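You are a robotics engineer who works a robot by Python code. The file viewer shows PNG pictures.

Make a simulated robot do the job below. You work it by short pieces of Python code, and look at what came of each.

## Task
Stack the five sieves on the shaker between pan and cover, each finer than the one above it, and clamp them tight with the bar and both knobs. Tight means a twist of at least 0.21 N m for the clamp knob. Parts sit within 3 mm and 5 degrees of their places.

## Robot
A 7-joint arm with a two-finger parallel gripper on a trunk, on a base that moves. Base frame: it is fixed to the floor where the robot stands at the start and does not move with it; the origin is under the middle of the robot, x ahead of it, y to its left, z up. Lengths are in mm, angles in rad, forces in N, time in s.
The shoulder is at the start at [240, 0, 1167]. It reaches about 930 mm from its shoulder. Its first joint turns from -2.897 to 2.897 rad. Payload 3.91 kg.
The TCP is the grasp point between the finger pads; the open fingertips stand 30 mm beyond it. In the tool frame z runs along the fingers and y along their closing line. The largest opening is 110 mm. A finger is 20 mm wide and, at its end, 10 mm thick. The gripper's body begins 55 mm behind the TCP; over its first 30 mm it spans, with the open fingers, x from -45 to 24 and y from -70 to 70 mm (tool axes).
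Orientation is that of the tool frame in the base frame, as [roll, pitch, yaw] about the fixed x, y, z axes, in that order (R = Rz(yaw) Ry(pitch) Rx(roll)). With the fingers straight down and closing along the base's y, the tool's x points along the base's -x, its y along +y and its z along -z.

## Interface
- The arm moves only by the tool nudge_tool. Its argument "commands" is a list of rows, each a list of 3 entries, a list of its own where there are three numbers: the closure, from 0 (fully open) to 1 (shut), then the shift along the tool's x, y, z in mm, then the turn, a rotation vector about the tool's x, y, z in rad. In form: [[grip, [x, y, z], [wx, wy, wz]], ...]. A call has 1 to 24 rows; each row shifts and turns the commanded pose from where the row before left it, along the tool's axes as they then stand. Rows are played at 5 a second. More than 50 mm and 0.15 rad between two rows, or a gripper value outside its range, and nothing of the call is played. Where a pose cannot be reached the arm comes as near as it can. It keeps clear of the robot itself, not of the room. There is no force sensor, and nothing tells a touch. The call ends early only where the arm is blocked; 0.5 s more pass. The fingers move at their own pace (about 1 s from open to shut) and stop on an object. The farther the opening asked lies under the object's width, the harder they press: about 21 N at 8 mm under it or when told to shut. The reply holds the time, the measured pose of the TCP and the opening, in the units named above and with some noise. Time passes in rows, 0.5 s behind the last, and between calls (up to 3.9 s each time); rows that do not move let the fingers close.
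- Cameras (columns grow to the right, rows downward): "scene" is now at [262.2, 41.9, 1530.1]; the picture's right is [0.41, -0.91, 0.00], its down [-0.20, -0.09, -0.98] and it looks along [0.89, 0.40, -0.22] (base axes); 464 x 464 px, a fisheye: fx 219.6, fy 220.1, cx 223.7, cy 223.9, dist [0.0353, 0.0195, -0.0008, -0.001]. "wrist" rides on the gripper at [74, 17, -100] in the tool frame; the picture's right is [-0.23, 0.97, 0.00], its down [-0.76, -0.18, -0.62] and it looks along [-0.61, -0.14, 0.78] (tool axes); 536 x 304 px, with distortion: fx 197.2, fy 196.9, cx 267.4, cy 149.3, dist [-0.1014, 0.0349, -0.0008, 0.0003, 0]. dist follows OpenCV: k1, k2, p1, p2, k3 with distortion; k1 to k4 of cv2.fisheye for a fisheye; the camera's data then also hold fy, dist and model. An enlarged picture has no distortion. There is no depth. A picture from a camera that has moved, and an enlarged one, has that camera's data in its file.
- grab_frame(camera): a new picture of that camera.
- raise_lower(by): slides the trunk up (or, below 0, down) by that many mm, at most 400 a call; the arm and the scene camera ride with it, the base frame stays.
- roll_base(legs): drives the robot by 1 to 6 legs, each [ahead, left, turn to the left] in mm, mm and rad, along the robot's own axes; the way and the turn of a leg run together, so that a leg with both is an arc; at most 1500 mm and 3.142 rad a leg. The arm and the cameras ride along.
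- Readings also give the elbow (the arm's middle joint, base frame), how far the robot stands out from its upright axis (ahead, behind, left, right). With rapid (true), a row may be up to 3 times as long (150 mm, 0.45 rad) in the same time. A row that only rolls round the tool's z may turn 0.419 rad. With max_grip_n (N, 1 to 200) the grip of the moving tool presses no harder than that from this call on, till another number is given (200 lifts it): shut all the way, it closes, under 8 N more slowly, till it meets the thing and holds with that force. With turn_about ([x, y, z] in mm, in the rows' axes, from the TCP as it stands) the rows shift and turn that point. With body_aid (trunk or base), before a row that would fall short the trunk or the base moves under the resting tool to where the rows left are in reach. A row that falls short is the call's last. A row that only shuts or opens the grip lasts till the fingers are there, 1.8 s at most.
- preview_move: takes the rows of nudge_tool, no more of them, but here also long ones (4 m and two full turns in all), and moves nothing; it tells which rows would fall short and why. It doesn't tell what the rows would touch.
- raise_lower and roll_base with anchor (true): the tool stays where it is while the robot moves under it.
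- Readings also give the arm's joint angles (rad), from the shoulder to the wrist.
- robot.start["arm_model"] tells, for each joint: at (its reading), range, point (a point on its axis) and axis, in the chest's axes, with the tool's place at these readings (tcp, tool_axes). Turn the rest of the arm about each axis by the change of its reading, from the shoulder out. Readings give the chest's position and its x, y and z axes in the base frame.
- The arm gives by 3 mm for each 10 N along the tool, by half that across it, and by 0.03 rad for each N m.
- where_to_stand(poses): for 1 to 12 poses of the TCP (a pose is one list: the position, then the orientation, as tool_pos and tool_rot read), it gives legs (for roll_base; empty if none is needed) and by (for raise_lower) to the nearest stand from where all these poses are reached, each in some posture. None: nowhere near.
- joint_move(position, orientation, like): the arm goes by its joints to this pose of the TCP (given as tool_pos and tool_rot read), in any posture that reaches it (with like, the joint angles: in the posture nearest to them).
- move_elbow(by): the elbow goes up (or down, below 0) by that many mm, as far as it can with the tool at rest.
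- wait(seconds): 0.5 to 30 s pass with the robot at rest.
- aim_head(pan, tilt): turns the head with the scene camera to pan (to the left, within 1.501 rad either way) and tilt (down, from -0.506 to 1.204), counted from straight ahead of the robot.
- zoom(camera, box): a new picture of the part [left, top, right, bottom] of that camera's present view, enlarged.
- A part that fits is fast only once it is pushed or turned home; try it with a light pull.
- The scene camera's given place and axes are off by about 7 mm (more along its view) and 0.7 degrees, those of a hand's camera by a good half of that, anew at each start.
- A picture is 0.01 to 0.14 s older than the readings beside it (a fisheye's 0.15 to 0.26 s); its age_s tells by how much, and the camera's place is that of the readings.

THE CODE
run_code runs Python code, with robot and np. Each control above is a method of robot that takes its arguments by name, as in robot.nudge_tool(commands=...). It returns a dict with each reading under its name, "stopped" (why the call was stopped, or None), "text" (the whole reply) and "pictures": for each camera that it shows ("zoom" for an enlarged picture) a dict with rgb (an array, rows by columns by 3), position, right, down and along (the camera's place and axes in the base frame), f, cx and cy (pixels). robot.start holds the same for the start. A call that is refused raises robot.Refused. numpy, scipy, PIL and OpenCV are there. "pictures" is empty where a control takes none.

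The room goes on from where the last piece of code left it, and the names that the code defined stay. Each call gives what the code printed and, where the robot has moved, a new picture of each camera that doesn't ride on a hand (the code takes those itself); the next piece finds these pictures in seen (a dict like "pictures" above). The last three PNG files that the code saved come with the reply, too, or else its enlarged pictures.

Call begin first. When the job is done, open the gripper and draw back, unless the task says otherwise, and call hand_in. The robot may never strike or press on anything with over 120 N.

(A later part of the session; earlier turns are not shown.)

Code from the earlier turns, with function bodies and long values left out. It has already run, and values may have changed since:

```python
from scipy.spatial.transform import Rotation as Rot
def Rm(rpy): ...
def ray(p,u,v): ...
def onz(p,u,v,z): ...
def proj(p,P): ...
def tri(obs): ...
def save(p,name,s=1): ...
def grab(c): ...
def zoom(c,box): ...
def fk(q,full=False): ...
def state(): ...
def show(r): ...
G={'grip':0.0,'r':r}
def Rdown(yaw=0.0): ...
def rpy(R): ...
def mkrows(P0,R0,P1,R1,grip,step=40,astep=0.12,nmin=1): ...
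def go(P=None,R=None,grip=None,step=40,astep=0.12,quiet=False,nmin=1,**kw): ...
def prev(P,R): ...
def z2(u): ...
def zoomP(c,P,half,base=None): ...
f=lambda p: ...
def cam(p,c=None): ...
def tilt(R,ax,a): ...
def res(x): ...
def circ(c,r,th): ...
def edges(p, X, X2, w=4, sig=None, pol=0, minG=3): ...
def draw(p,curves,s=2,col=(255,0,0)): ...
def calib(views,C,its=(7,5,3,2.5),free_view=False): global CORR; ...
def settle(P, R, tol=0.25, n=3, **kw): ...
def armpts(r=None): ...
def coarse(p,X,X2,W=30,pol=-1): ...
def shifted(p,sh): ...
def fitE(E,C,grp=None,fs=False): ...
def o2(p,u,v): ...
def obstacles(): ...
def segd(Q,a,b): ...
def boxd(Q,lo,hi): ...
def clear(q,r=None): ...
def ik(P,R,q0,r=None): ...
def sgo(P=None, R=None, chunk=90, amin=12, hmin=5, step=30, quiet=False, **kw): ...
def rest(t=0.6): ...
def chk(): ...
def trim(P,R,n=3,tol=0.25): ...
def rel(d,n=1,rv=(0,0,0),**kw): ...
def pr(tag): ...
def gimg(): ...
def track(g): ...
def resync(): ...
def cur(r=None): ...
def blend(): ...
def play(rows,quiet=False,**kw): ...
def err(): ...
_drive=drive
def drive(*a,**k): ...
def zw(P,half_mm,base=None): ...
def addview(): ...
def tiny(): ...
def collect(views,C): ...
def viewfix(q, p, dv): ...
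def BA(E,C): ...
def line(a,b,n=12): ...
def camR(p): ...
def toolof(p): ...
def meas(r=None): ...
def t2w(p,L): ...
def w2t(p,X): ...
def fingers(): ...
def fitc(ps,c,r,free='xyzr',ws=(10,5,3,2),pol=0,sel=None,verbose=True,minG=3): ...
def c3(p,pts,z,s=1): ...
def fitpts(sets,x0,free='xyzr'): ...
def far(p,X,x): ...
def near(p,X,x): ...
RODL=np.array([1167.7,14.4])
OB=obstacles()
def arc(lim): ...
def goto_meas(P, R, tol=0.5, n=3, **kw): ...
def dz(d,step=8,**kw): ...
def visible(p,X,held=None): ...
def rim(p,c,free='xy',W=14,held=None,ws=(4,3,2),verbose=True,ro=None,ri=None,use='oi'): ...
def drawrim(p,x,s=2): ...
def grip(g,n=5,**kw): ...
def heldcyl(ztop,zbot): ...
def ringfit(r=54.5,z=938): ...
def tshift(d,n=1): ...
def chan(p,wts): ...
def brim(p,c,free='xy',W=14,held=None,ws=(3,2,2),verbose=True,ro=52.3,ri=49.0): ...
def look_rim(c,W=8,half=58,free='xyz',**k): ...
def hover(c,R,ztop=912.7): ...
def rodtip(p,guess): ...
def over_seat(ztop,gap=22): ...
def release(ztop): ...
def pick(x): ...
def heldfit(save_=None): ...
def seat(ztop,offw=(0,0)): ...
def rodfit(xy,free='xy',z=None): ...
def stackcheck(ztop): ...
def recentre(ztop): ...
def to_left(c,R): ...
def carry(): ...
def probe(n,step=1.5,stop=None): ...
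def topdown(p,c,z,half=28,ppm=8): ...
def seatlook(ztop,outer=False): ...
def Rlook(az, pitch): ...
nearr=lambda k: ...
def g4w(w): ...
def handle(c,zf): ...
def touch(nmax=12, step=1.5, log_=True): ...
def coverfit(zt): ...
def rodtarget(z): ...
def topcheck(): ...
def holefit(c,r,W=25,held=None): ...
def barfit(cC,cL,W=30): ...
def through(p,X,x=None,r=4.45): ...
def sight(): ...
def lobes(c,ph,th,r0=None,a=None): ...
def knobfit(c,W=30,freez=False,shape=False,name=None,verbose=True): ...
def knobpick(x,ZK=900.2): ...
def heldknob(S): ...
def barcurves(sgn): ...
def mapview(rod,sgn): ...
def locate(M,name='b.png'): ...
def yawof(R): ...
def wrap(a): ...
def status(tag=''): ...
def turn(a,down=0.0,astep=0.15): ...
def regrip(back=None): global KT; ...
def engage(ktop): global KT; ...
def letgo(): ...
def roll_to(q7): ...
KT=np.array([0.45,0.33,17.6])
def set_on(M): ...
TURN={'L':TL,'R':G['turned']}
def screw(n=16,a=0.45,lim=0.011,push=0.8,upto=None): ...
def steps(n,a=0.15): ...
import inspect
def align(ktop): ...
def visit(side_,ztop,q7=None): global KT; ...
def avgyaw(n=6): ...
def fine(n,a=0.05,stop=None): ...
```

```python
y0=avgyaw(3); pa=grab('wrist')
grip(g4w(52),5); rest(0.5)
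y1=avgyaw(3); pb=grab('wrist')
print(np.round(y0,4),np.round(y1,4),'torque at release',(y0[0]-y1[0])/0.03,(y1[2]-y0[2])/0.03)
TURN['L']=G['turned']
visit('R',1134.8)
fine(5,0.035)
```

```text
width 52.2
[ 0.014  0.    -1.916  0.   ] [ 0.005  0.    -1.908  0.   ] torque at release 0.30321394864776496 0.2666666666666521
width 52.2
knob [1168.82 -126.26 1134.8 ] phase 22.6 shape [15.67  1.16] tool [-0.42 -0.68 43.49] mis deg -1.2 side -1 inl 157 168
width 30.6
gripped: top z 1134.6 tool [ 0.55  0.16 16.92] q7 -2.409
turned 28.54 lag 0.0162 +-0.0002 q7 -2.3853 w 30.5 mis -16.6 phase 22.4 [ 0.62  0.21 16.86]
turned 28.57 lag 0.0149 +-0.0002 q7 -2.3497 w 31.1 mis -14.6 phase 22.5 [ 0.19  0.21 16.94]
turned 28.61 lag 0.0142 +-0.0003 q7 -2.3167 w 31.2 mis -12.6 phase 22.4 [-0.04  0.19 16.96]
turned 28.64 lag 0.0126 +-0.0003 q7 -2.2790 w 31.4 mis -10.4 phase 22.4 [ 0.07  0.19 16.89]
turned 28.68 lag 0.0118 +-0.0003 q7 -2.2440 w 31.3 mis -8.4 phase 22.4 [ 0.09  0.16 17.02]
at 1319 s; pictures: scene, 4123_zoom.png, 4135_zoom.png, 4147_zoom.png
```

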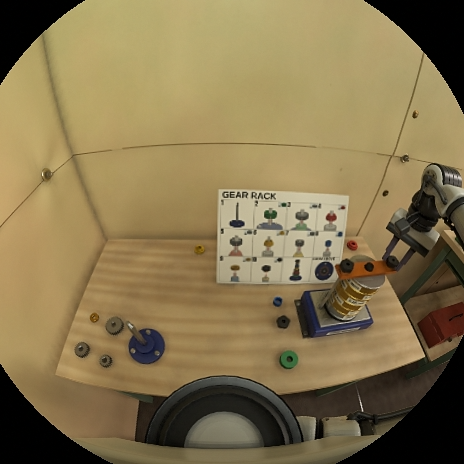

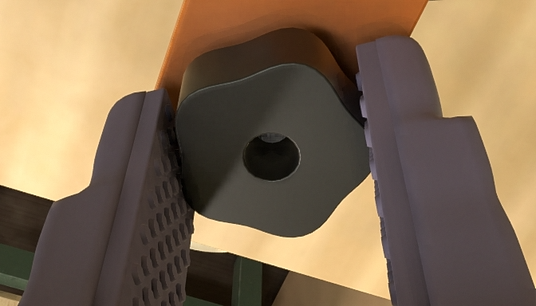

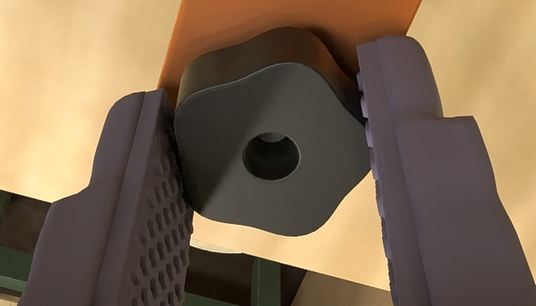

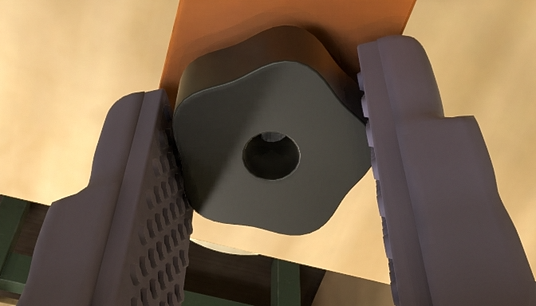

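```python
turn(0.36,astep=0.06); chk()
fine(7,0.03,stop=lambda m,l:-16.9<m<0)
y0=avgyaw(3)
grip(g4w(52),5); rest(0.5)
y1=avgyaw(3)
print(np.round(y0,4),np.round(y1,4),'torque at release',(y0[0]-y1[0])/0.03,(y1[2]-y0[2])/0.03)
TURN['R']=G['turned']
```

```text
turned 29.07 lag 0.0005 +-0.0003 q7 -1.8577 w 31.1 mis 14.7 phase 22.5 [ 0.78  0.17 18.19]
turned 29.10 lag 0.0038 +-0.0001 q7 -1.8317 w 30.8 mis 16.1 phase 22.3 [ 0.35  0.16 18.27]
turned 29.13 lag 0.0088 +-0.0001 q7 -1.8127 w 30.8 mis 17.4 phase 22.2 [ 0.18  0.18 18.24]
turned 29.16 lag 0.0147 +-0.0001 q7 -1.7870 w 30.3 mis -17.3 phase 22.2 [ 0.01  0.18 18.15]
turned 29.19 lag 0.0161 +-0.0005 q7 -1.7590 w 30.6 mis -15.6 phase 22.2 [-0.26  0.17 18.2 ]
width 51.9
[ 0.015  0.    -1.758  0.   ] [ 0.004  0.    -1.752  0.   ] torque at release 0.35827080141849826 0.20000000000000018
at 1339 s; pictures: scene, 4186_zoom.png, 4198_zoom.png, 4210_zoom.png
```

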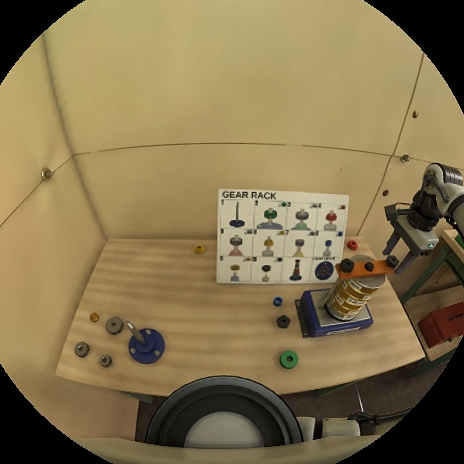

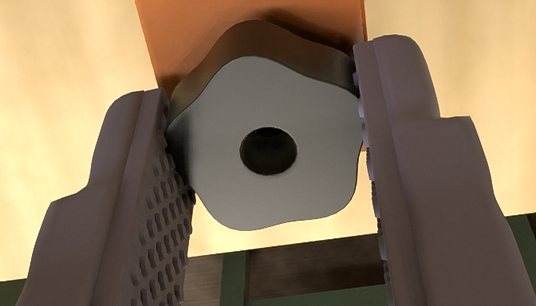

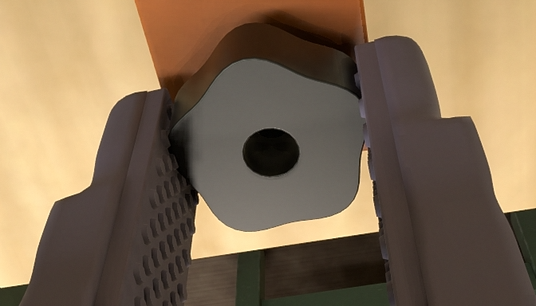

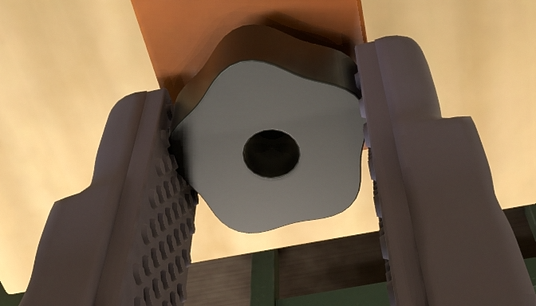

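```python
letgo()
print(G['r']['text'])
p=zoomP('scene',[1168,-55,1060],55); save(p,'a.png',2)
save(grab('wrist'),'b.png',2)
```

```text
width 51.9
time: 1343.3
tool_pos: [1168.1, -126.5, 1215.0]
tool_rot: [3.141, -0.005, 1.589]
gripper_width: 51.9
joint angles: [1.77, 1.951, -1.297, 1.491, -1.194, 1.855, -1.763]
elbow: [834.0, -34.7, 1306.6]
trunk travel left (down, up): [-679.0, 4.0]
robot x, y, heading: [631.5, 294.6, 0.0]
stands out: [596.0, 340.0, 340.0, 467.0]
chest position: [769.2, 295.7, 1164.0]
chest axes: [[1.0, -0.0014, 0.0], [0.0014, 1.0, 0.0], [0.0, 0.0, 1.0]]
head pan, tilt: [0.0, 0.702]
at 1343 s; pictures: scene, a.png, b.png
```

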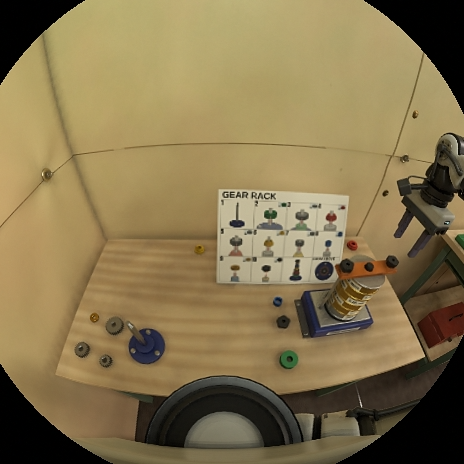

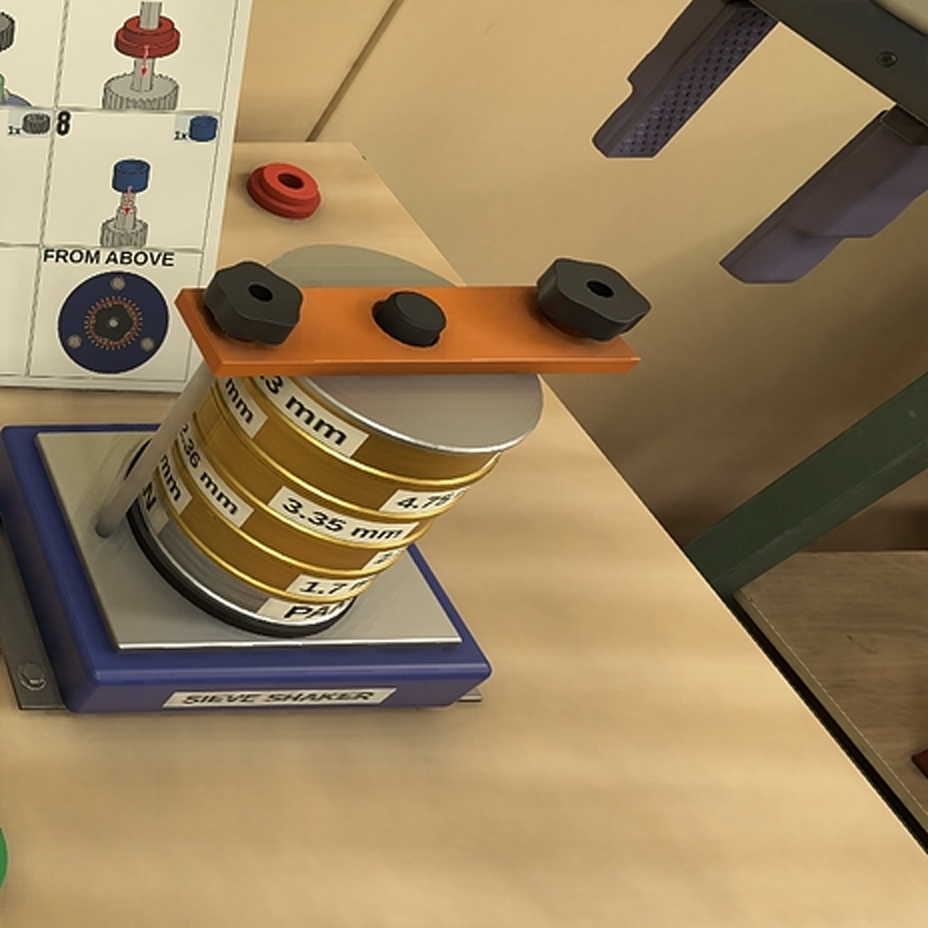

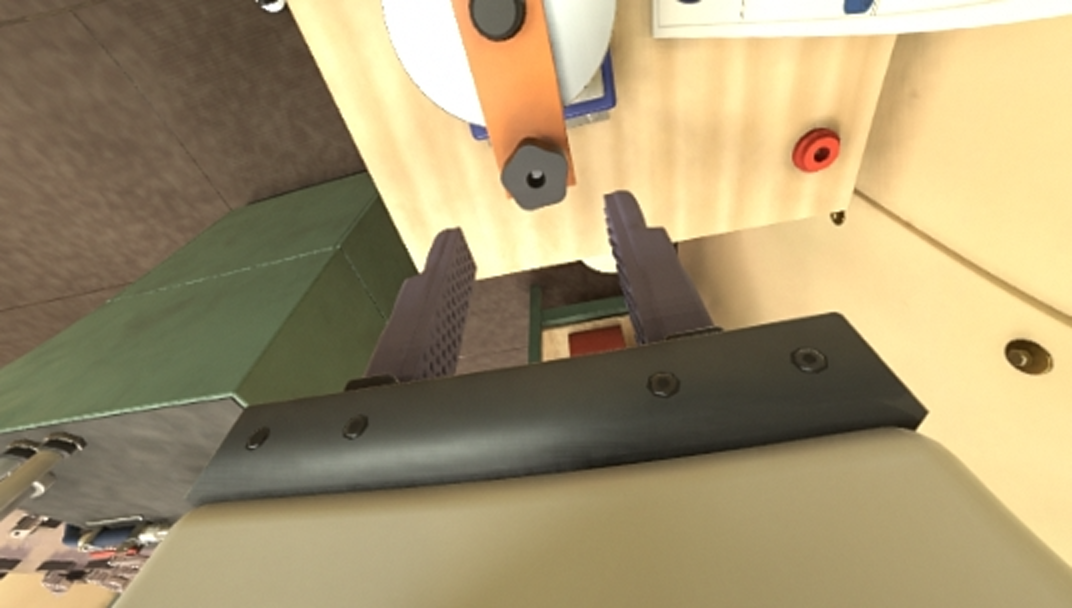

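```python
print({k:(v.min(0).round(0),v.max(0).round(0)) for k,v in OB.items()})
def sim(path):
    q=G['r']['joint angles']; P0,R0=cur()
    for P,R in path:
        P=np.array(P,float); rv=Rot.from_matrix(R0.T@R).as_rotvec()
        for t in np.linspace(0,1,9)[1:]:
            q,e=ik(P0+(P-P0)*t,R0@Rot.from_rotvec(rv*t).as_matrix(),q)
        r=G['r']; _,_,pts=fk(q,True); pts=pts@np.array(r['chest axes'])+np.array(r['chest position'])
        print(P,round(e,2),np.round(q,2),clear(q),'elbow',pts[3].round(0),'wrist',pts[5].round(0)); P0,R0=P,R
Rp=lambda d,y=0:Rot.from_euler('z',y).as_matrix()@Rot.from_euler('y',-np.radians(d)).as_matrix()@Rdown(0)
sim([([1168,-126,1250],Rdown(-1.0)),([1168,-126,1250],Rdown(0)),([1050,-90,1240],Rp(20)),([1045,-75,1150],Rp(40))])
```

```text
{'rodL': (array([1168.,   14.,  939.]), array([1168.,   14., 1126.])), 'rodR': (array([1170., -126.,  939.]), array([1170., -126., 1126.])), 'post': (array([1078.,  510.,  900.]), array([1078.,  510., 1040.])), 'card': (array([1292., -108.,  882.]), array([1444.,  314., 1147.])), 'wallL': (array([300., 787., 880.]), array([1520.,  801., 1500.])), 'wallB': (array([1510., -400.,  880.]), array([1510.,  800., 1500.]))}
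[1168. -126. 1250.] 0.0 [ 1.73  1.95 -1.22  1.42 -1.22  1.95 -2.32] ((np.float64(209.0), 'wrist', 'rodR'), (np.float64(175.0), 'body', 'rodR')) elbow [ 850.  -35. 1309.] wrist [1168. -126. 1455.]
[1168. -126. 1250.] 61.52 [ 1.72  1.82 -1.07  1.6  -1.3   2.01 -3.  ] ((np.float64(200.0), 'wrist', 'rodR'), (np.float64(163.0), 'body', 'rodL')) elbow [ 847.  -50. 1268.] wrist [1162.  -82. 1443.]
[1050.  -90. 1240.] 40.77 [ 2.    1.51 -0.73  1.95 -1.29  2.01 -3.  ] ((np.float64(244.0), 'wrist', 'rodR'), (np.float64(195.0), 'body', 'rodL')) elbow [ 742.  -43. 1168.] wrist [ 988.  -61. 1432.]
[1045.  -75. 1150.] 53.24 [ 1.95  1.03 -0.55  2.24 -1.52  2.01 -3.  ] ((np.float64(200.0), 'wrist', 'rodL'), (np.float64(151.0), 'body', 'rodL')) elbow [ 767.  -13. 1005.] wrist [ 929.  -40. 1328.]
at 1343 s; pictures: none, as the robot has not moved
```

```python
sim([([1168,-126,1250],Rdown(-1.0)),([1070,-60,1250],Rp(10,-0.9)),([1065,-30,1180],Rp(30,-0.7)),([1065,-30,1150],Rp(35,-0.7))])
print()
sim([([1168,-126,1250],Rdown(-1.4)),([1150,90,1260],Rp(10,-1.3)),([1130,110,1180],Rp(30,-1.3))])
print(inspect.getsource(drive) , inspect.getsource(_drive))
```

```text
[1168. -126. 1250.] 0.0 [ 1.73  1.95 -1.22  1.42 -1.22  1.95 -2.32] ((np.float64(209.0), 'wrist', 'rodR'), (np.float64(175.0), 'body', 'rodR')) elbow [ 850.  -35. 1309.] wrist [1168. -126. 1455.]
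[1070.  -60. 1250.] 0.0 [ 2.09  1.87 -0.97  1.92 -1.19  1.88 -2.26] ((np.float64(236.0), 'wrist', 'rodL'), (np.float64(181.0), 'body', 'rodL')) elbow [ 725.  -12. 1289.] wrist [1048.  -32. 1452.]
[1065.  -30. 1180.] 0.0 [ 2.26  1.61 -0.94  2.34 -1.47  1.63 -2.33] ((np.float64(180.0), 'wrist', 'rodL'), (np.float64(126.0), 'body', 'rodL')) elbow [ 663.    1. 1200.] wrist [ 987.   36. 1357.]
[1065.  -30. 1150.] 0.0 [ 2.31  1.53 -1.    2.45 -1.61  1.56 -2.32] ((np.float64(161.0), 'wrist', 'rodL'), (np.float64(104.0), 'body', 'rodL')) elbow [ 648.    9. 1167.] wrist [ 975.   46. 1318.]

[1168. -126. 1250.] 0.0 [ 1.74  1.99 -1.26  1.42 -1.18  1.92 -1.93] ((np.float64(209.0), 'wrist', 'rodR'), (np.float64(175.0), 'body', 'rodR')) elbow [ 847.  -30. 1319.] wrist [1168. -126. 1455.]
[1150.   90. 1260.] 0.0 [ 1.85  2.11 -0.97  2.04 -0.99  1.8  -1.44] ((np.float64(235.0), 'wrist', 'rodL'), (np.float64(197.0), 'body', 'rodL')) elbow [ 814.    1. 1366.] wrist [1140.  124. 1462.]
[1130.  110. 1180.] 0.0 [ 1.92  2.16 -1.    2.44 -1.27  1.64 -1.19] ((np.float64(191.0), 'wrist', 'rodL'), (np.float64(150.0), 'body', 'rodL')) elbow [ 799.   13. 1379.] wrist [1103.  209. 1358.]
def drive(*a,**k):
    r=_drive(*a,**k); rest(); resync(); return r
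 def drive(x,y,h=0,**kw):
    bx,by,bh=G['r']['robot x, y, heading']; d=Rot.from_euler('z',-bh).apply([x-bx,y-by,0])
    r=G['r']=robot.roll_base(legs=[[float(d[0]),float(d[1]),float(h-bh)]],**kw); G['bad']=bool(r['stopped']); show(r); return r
at 1343 s; pictures: none, as the robot has not moved
```

```python
grip(0.0,5)
sgo([1168,-126,1260],Rdown(-1.0)); chk()
sgo([1050,-50,1260],Rp(10,-0.9)); chk()
sgo([1040,-15,1200],Rp(30,-0.65)); chk()
sgo([1040,-15,1165],Rp(38,-0.65),step=12); chk(); rest()
save(grab('wrist'),'a.png',2)
p=zw([1168,-55,1110],60); p['rgb']=p['rgb'][::-1,::-1].copy(); save(p,'b.png',2.5)
```

```text
width 109.5
at [1167.2, -126.1, 1260.7] [3.138, 0.0, 2.146] w 109.5 elb [854.4, -33.8, 1306.4] q7 -2.32 clear (np.float64(220.0), 'wrist', 'rodR') (np.float64(186.0), 'body', 'rodR')
t 1348.5 pos [1073.5, -66.0, 1260.1] rot [3.136, 0.137, 2.221] w 109.5 q [2.046, 1.868, -0.967, 1.854, -1.185, 1.937, -2.248] elb [738.3, -19.2, 1291.0] base [631.5, 294.5, 0.0] trunk [-679.0, 4.0] stopped None
  !! out of reach, approached as far as the arm can: row 2 (row 2: the arm would meet the robot's body; short by 7.0 mm and 0.017 rad)
  !! joints allow a turn about the tool's z of: [0.0, -0.698]
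Traceback (most recent call last):
  File "code120", line 3, in <module>
    sgo([1050,-50,1260],Rp(10,-0.9)); chk()
                                      ~~~^^
  File "code25", line 58, in chk
    if G.get('bad'): raise RuntimeError('stopped')
                     ^^^^^^^^^^^^^^^^^^^^^^^^^^^^^
RuntimeError: stopped
at 1348 s; pictures: scene
```

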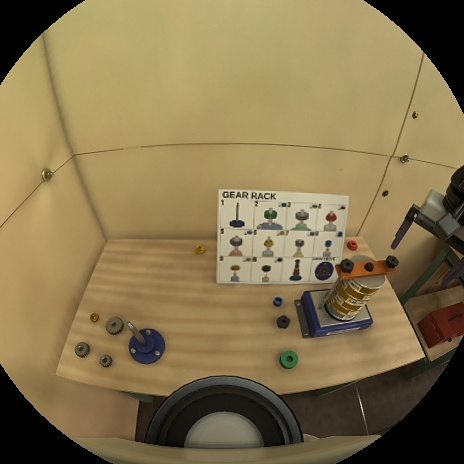

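```python
G['bad']=False; rest(); resync()
sgo([1150,-40,1280],Rdown(-1.1)); chk()
sgo([1170,150,1290],Rdown(-0.9)); chk(); rest()
print(G['r']['stands out'],G['r']['elbow'])
drive(631,40); chk()
drive(430,30); chk()
print(G['r']['text'])
```

```text
t 1350.1 pos [1142.7, -43.4, 1277.5] rot [-3.138, 0.009, 2.053] w 109.5 q [1.801, 1.955, -1.051, 1.656, -1.107, 2.011, -1.993] elb [820.6, -27.4, 1314.4] base [631.5, 294.6, 0.0] trunk [-679.0, 4.0] stopped None
  !! out of reach, approached as far as the arm can: row 3 (row 3: the arm would meet the robot's body; short by 7.0 mm and 0.017 rad)
  !! joints allow a turn about the tool's z of: [0.0, -0.873]
Traceback (most recent call last):
  File "code121", line 2, in <module>
    sgo([1150,-40,1280],Rdown(-1.1)); chk()
                                      ~~~^^
  File "code25", line 58, in chk
    if G.get('bad'): raise RuntimeError('stopped')
                     ^^^^^^^^^^^^^^^^^^^^^^^^^^^^^
RuntimeError: stopped
at 1350 s; pictures: scene
```

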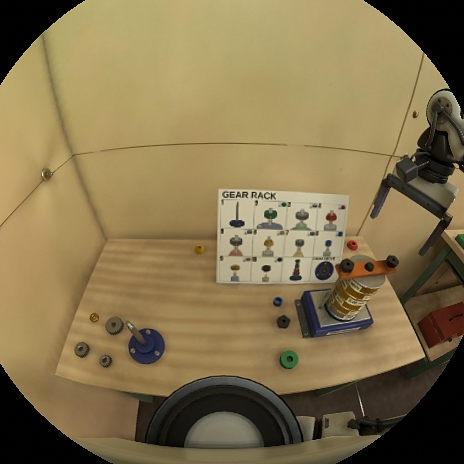

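```python
G['bad']=False; rest(); resync()
def pv(path):
    P0,R0=cur(); rows=[]
    for P,R in path:
        P=np.array(P,float); rows+=mkrows(P0,R0,P,R,G['grip'],45,0.14); P0,R0=P,R
    print(len(rows), robot.preview_move(commands=rows)['text'])
path=[([1170,0,1250],Rp(15,-0.9)),([1190,150,1250],Rp(20,-0.5))]
sim(path); pv(path)
path2=[([1130,-50,1240],Rp(15,-0.9)),([1040,-15,1200],Rp(30,-0.65)),([1040,-15,1165],Rp(38,-0.65))]
sim(path2); pv(path2)
```

```text
[1170.    0. 1250.] 0.0 [ 1.82  1.91 -1.    1.94 -1.27  1.84 -2.  ] ((np.float64(205.0), 'wrist', 'rodL'), (np.float64(168.0), 'body', 'rodL')) elbow [ 815.  -35. 1302.] wrist [1137.   42. 1448.]
[1190.  150. 1250.] 0.0 [ 1.66  1.95 -0.87  2.18 -1.17  1.74 -1.95] ((np.float64(247.0), 'wrist', 'rodL'), (np.float64(192.0), 'body', 'rodL')) elbow [ 867.  -33. 1318.] wrist [1128.  184. 1443.]
7 every row is in reach
[1130.  -50. 1240.] 0.0 [ 1.94  1.84 -0.99  1.93 -1.32  1.85 -2.15] ((np.float64(204.0), 'wrist', 'rodL'), (np.float64(157.0), 'body', 'rodL')) elbow [ 774.  -35. 1277.] wrist [1097.   -8. 1438.]
[1040.  -15. 1200.] 0.0 [ 2.25  1.54 -0.8   2.36 -1.4   1.75 -2.38] ((np.float64(214.0), 'wrist', 'rodL'), (np.float64(160.0), 'body', 'rodL')) elbow [ 661.   -1. 1177.] wrist [ 958.   47. 1377.]
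[1040.  -15. 1165.] 0.0 [ 2.33  1.4  -0.86  2.5  -1.57  1.66 -2.4 ] ((np.float64(193.0), 'wrist', 'rodL'), (np.float64(137.0), 'body', 'rodL')) elbow [ 643.   15. 1124.] wrist [ 939.   61. 1326.]
7 would fall short: row 4, 6 (row 4: the arm would meet the robot's body; short by 10.0 mm and 0.035 rad; another posture of the arm reaches the last pose; with body_aid the robot looks for a place from which the rows are in reach)
at 1351 s; pictures: scene
```

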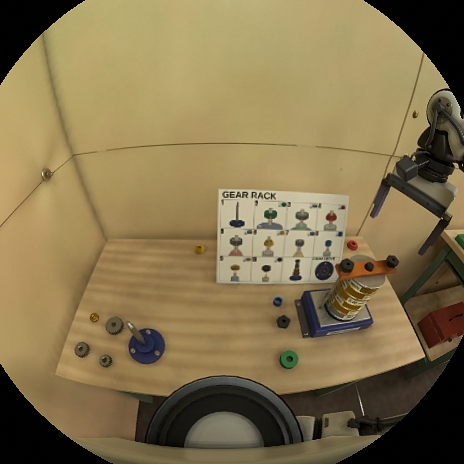

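```python
for P,R in path:
    sgo(P,R); chk()
rest()
print(G['r']['stands out'],G['r']['elbow'])
drive(631,40); chk()
drive(430,35); chk()
print(G['r']['text'])
```

```text
at [1169.1, 1.5, 1248.2] [-3.136, 0.263, 2.24] w 109.5 elb [814.1, -33.5, 1302.1] q7 -1.995 clear (np.float64(205.0), 'wrist', 'rodL') (np.float64(168.0), 'body', 'rodL')
at [1188.5, 150.2, 1247.4] [-3.133, 0.348, 2.639] w 109.5 elb [863.8, -32.5, 1321.4] q7 -1.944 clear (np.float64(218.0), 'wrist', 'rodL') (np.float64(179.0), 'body', 'rodL')
[607.0, 340.0, 340.0, 405.0] [863.8, -32.5, 1321.4]
t 1356.9 pos [1188.7, -99.4, 1246.8] rot [-3.135, 0.348, 2.644] w 109.5 q [1.662, 1.95, -0.869, 2.182, -1.171, 1.744, -1.944] elb [869.2, -282.8, 1319.1] base [630.4, 44.2, 0.007] trunk [-678.0, 4.0] stopped None
t 1359.5 pos [987.9, -110.8, 1248.2] rot [-3.133, 0.346, 2.636] w 109.5 q [1.662, 1.95, -0.869, 2.182, -1.171, 1.744, -1.944] elb [664.2, -292.4, 1317.6] base [427.9, 31.8, -0.002] trunk [-678.0, 4.0] stopped None
time: 1360.0
tool_pos: [987.7, -110.9, 1248.0]
tool_rot: [-3.133, 0.346, 2.636]
gripper_width: 109.5
joint angles: [1.662, 1.95, -0.869, 2.182, -1.171, 1.744, -1.944]
elbow: [664.1, -294.6, 1318.4]
trunk travel left (down, up): [-678.0, 4.0]
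robot x, y, heading: [427.4, 31.8, -0.002]
stands out: [607.0, 340.0, 340.0, 405.0]
chest position: [567.0, 34.7, 1163.0]
chest axes: [[1.0, -0.0009, -0.0001], [0.0009, 1.0, 0.0], [0.0001, 0.0, 1.0]]
head pan, tilt: [0.0, 0.702]
at 1360 s; pictures: scene
```

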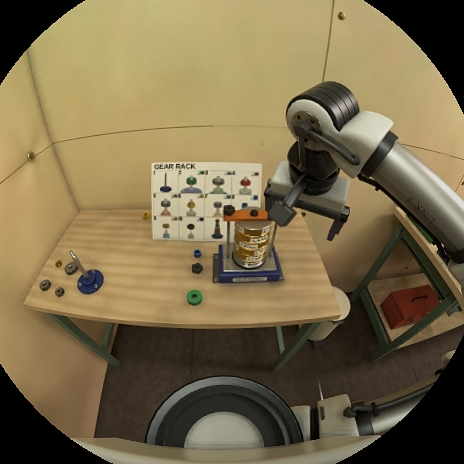

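```python
path=[([1020,-80,1220],Rp(40,-0.3)),([1035,-65,1140],Rp(58,-0.15))]
sim(path); pv(path)
```

```text
[1020.  -80. 1220.] 0.0 [ 1.65  1.85 -0.89  2.42 -1.52  1.52 -1.95] ((np.float64(261.0), 'wrist', 'rodL'), (np.float64(206.0), 'body', 'rodL')) elbow [ 666. -306. 1284.] wrist [ 894.  -41. 1377.]
[1035.  -65. 1140.] 39.65 [ 1.81  2.02 -1.24  2.57 -1.99  0.92 -1.8 ] ((np.float64(198.0), 'wrist', 'rodR'), (np.float64(145.0), 'body', 'rodL')) elbow [ 625. -284. 1329.] wrist [ 899.  -55. 1274.]
6 would fall short: row 5, 6 (row 5: joint 4 at its end (1 is at the shoulder); short by 19.0 mm and 0.087 rad; the last pose is in reach with the trunk moved by -100.0 mm; with body_aid the robot looks for a place from which the rows are in reach)
at 1360 s; pictures: scene
```

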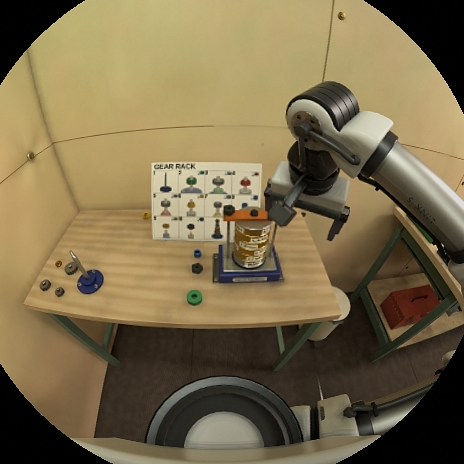

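```python
path=[([1020,-80,1225],Rp(40,-0.3)),([1035,-70,1225],Rp(50,-0.15))]
pv(path)
for P,R in path:
    sgo(P,R); chk()
r=G['r']=robot.raise_lower(by=-85); print(r['stopped'],r['tool_pos'],r['elbow']); rest(); resync()
p=grab('wrist'); p['rgb']=p['rgb'][::-1,::-1].copy(); save(p,'a.png',2)
p=zw([1168,-55,1110],50); p['rgb']=p['rgb'][::-1,::-1].copy(); save(p,'b.png',2.5)
```

```text
5 every row is in reach
at [1019.2, -78.6, 1226.1] [3.137, 0.699, 2.839] w 109.5 elb [667.3, -306.5, 1286.9] q7 -1.953 clear (np.float64(266.0), 'wrist', 'rodL') (np.float64(211.0), 'body', 'rodL')
at [1034.2, -70.8, 1224.4] [-3.139, 0.873, 2.993] w 109.5 elb [661.6, -316.1, 1252.7] q7 -2.042 clear (np.float64(258.0), 'wrist', 'rodL') (np.float64(209.0), 'body', 'rodL')
None [1034.0, -70.5, 1139.4] [660.5, -315.9, 1167.7]
at 1364 s; pictures: scene, a.png, b.png
```

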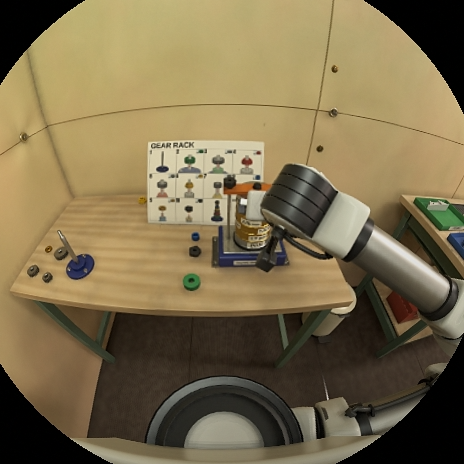

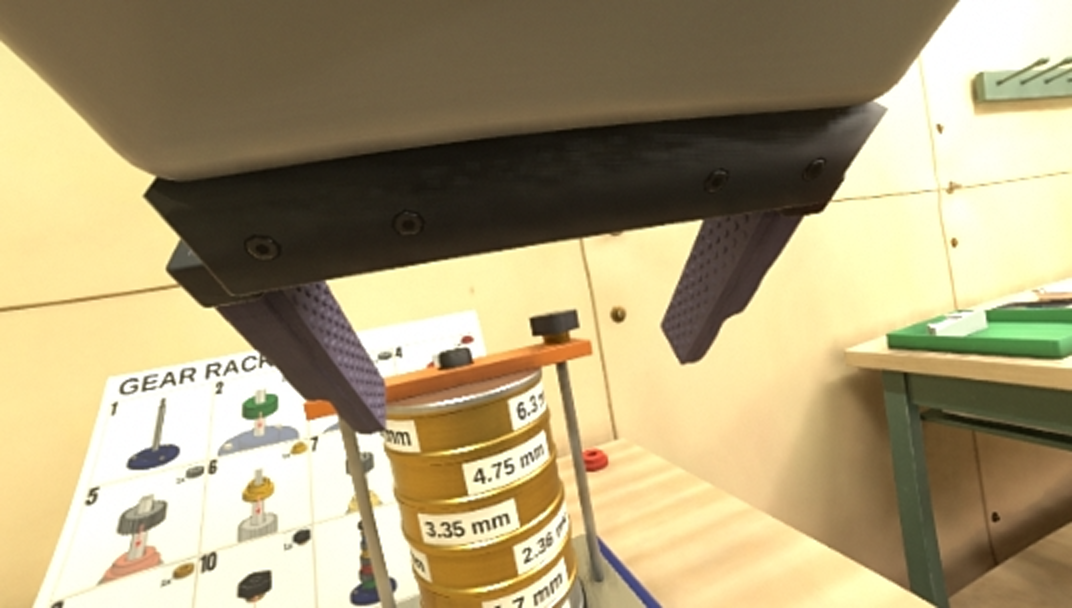

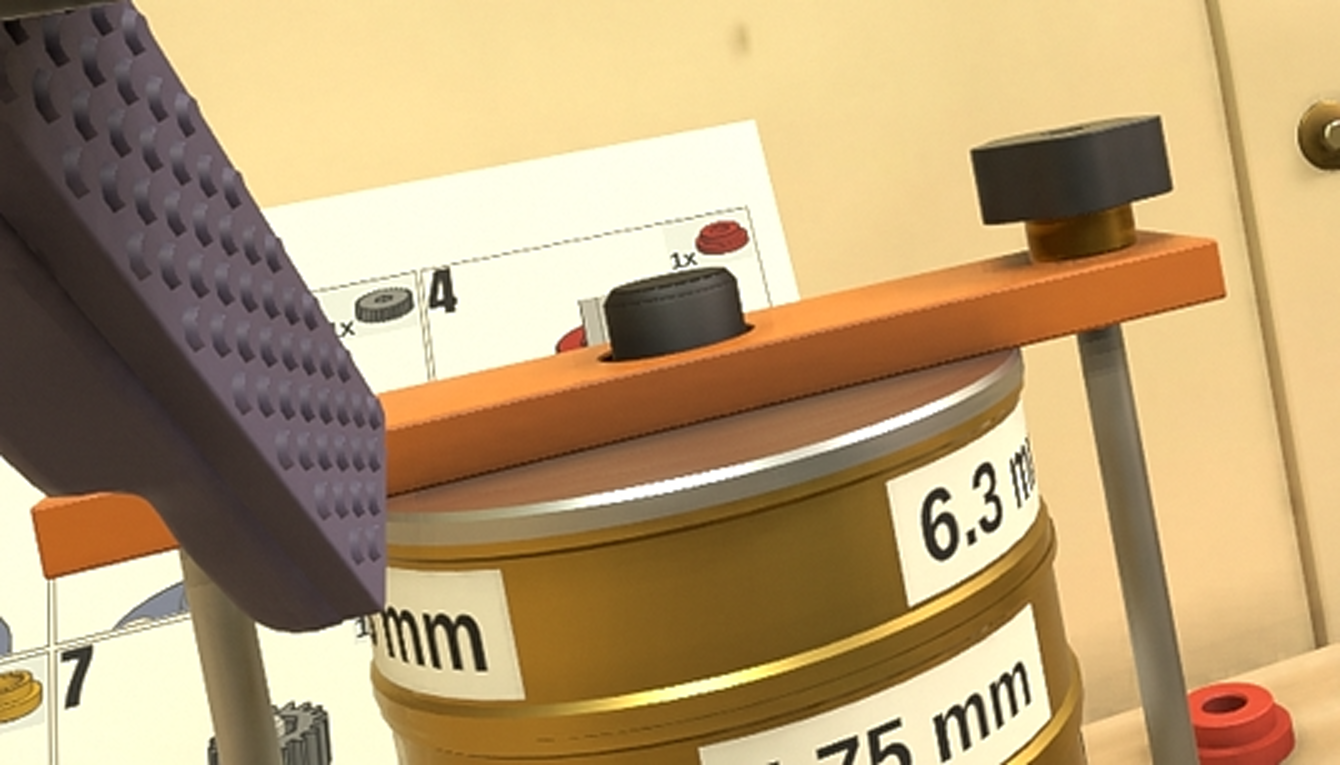

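```python
path=[([1030,-15,1140],Rp(50,-0.15))]
pv(path)
sgo(*path[0],step=15); chk(); rest()
p=zw([1168,-55,1115],48); p['rgb']=p['rgb'][::-1,::-1].copy(); save(p,'a.png',2.5)
p=zw([1168,14,1118],22); p['rgb']=p['rgb'][::-1,::-1].copy(); save(p,'b.png',2)
p=zw([1125,-55,1030],75); p['rgb']=p['rgb'][::-1,::-1].copy(); save(p,'c.png',2.5)
```

```text
2 every row is in reach
at [1027.9, -13.9, 1140.2] [-3.137, 0.87, 2.994] w 109.5 elb [698.6, -298.6, 1209.8] q7 -1.84 clear (np.float64(213.0), 'wrist', 'rodL') (np.float64(165.0), 'body', 'rodL')
at 1366 s; pictures: scene, a.png, b.png, c.png
```

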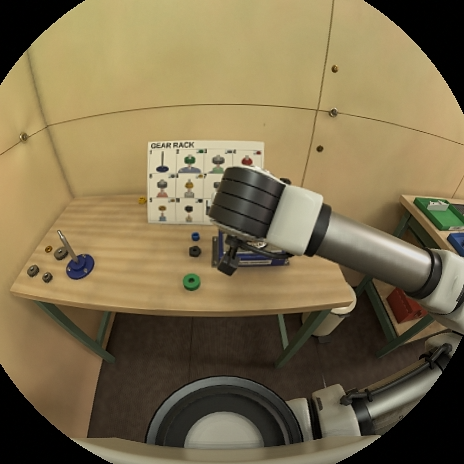

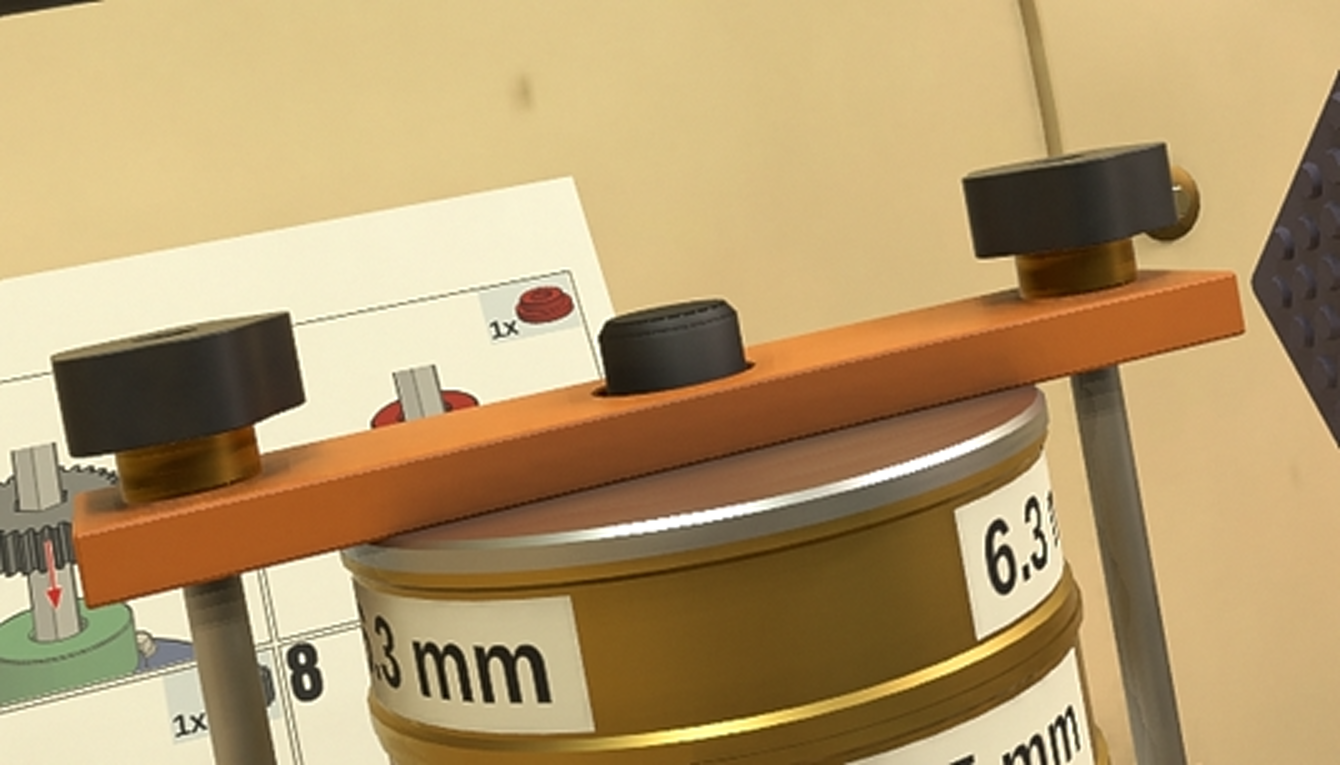

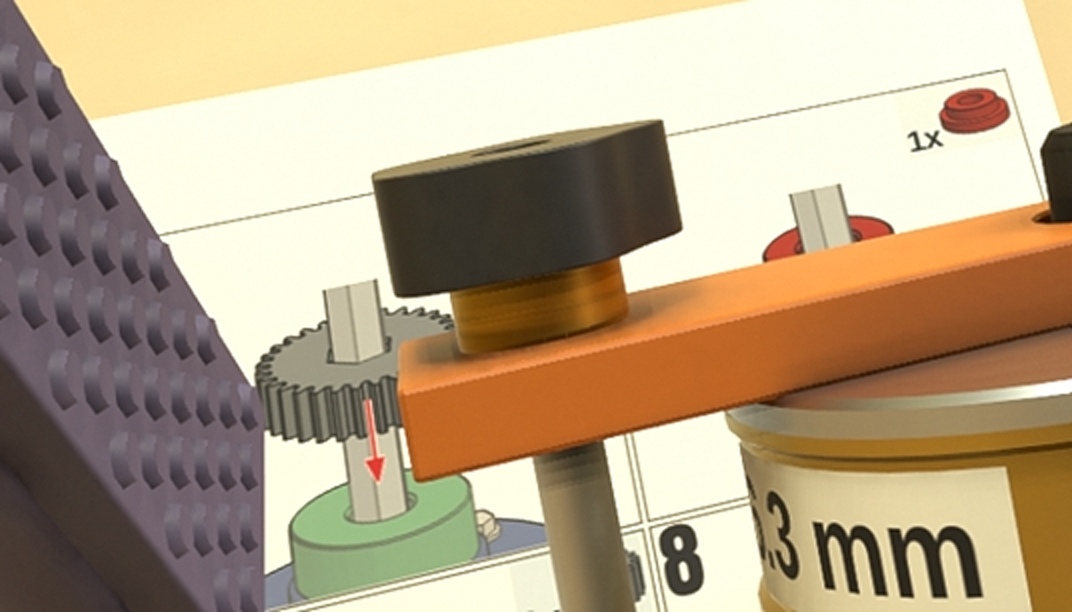

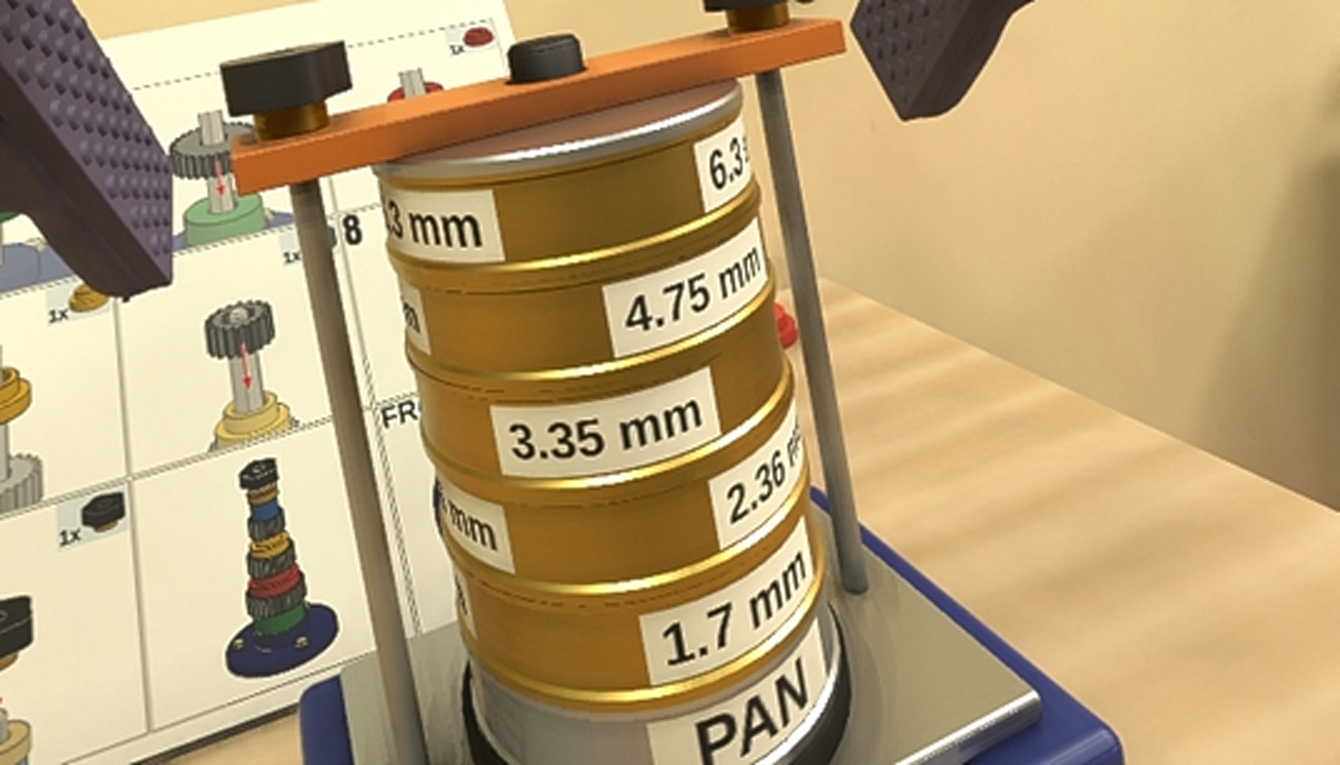

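```python
r=G['r']=robot.raise_lower(by=80); print(r['stopped'],r['tool_pos']); rest(); resync()
path=[([985,-150,1240],Rp(22,-0.5))]
pv(path); sgo(*path[0]); chk(); rest()
p=zoom('scene',[15,140,355,345]); save(p,'a.png',3 if p['rgb'].shape[1]<540 else 2)
print(G['r']['text'])
```

```text
None [1027.6, -14.7, 1218.8]
5 every row is in reach
at [983.7, -150.5, 1241.8] [3.133, 0.383, 2.645] w 109.5 elb [640.7, -301.4, 1286.1] q7 -2.056 clear (np.float64(276.0), 'wrist', 'rodR') (np.float64(220.0), 'body', 'rodL')
time: 1371.6
tool_pos: [983.9, -149.2, 1239.8]
tool_rot: [3.136, 0.387, 2.646]
gripper_width: 109.5
joint angles: [1.723, 1.874, -0.866, 2.171, -1.243, 1.749, -2.054]
elbow: [640.7, -301.4, 1286.1]
trunk travel left (down, up): [-673.0, 9.0]
robot x, y, heading: [427.4, 31.8, -0.002]
stands out: [605.0, 340.0, 340.0, 414.0]
chest position: [566.7, 32.1, 1156.4]
chest axes: [[1.0, -0.0009, 0.0], [0.0009, 1.0, 0.0], [0.0, 0.0, 1.0]]
head pan, tilt: [0.0, 0.702]
at 1372 s; pictures: scene, a.png
```

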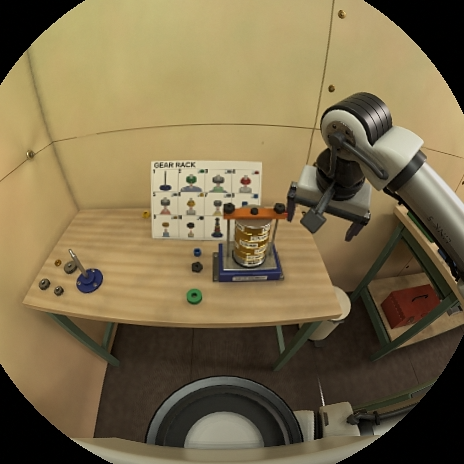

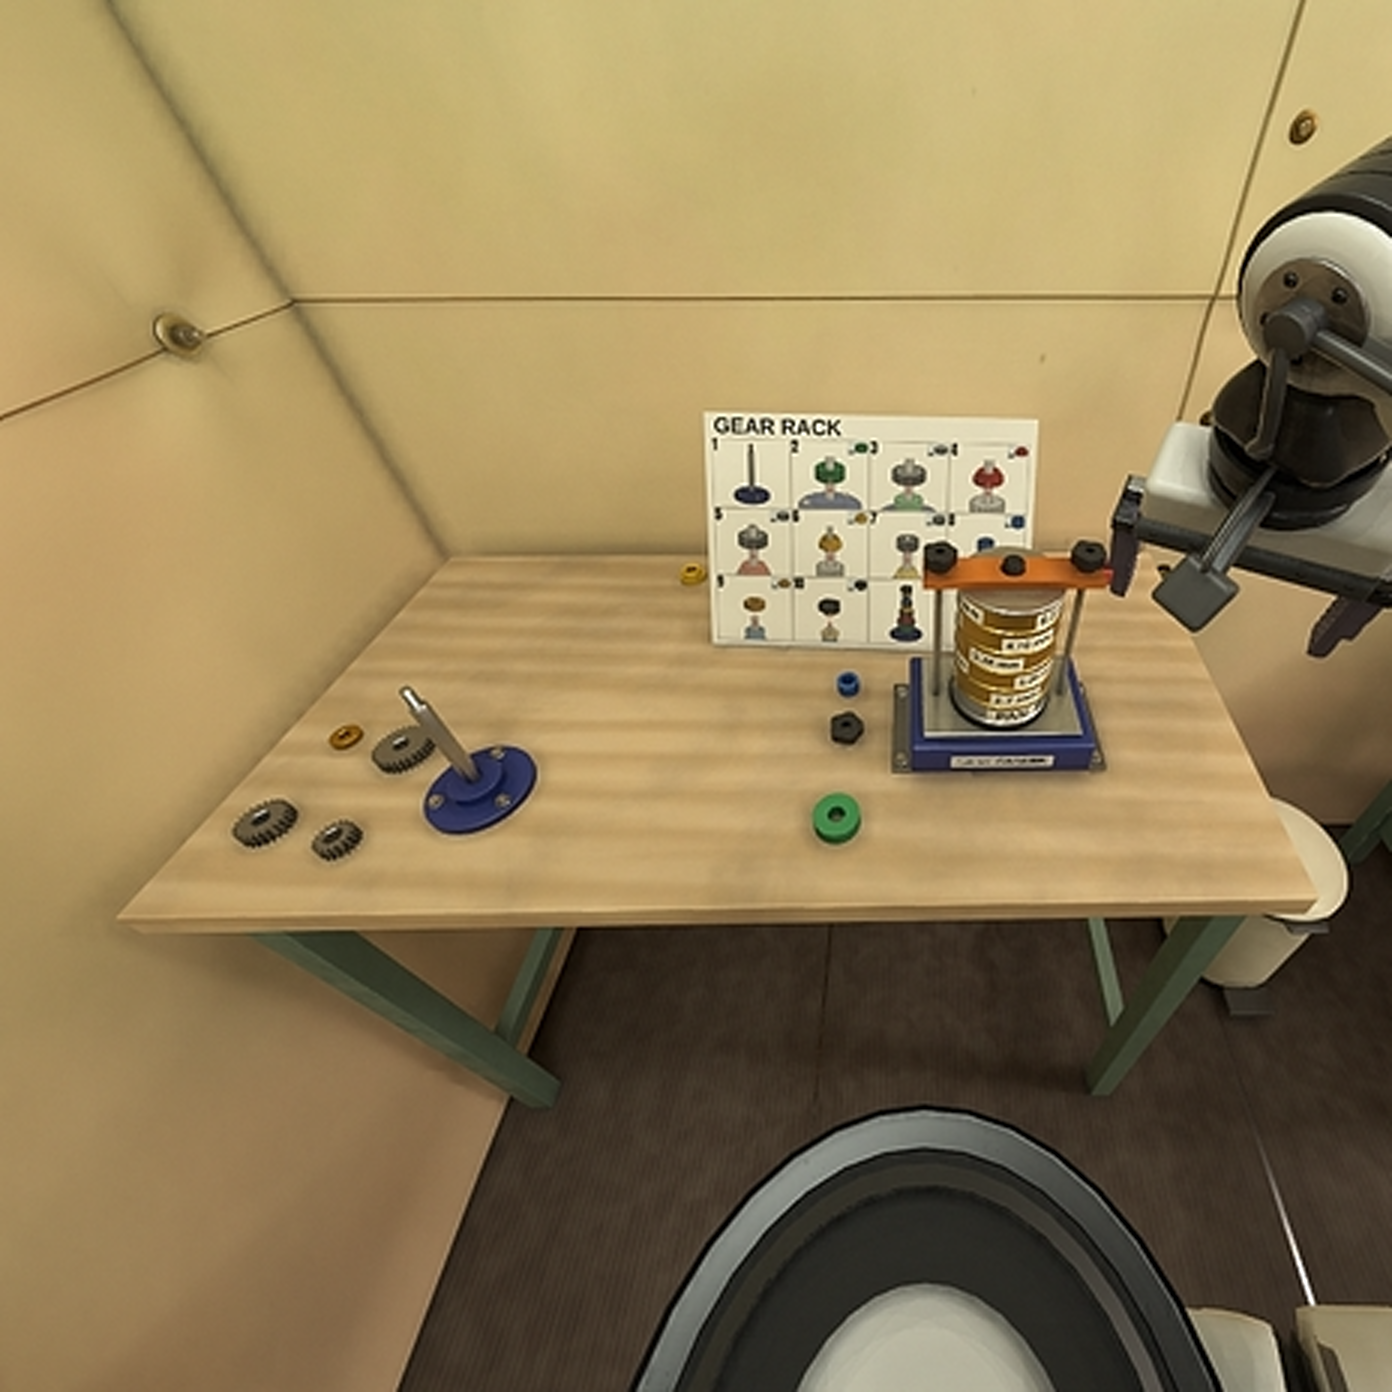

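Request:
hand_in()

```text
Handed in.
```

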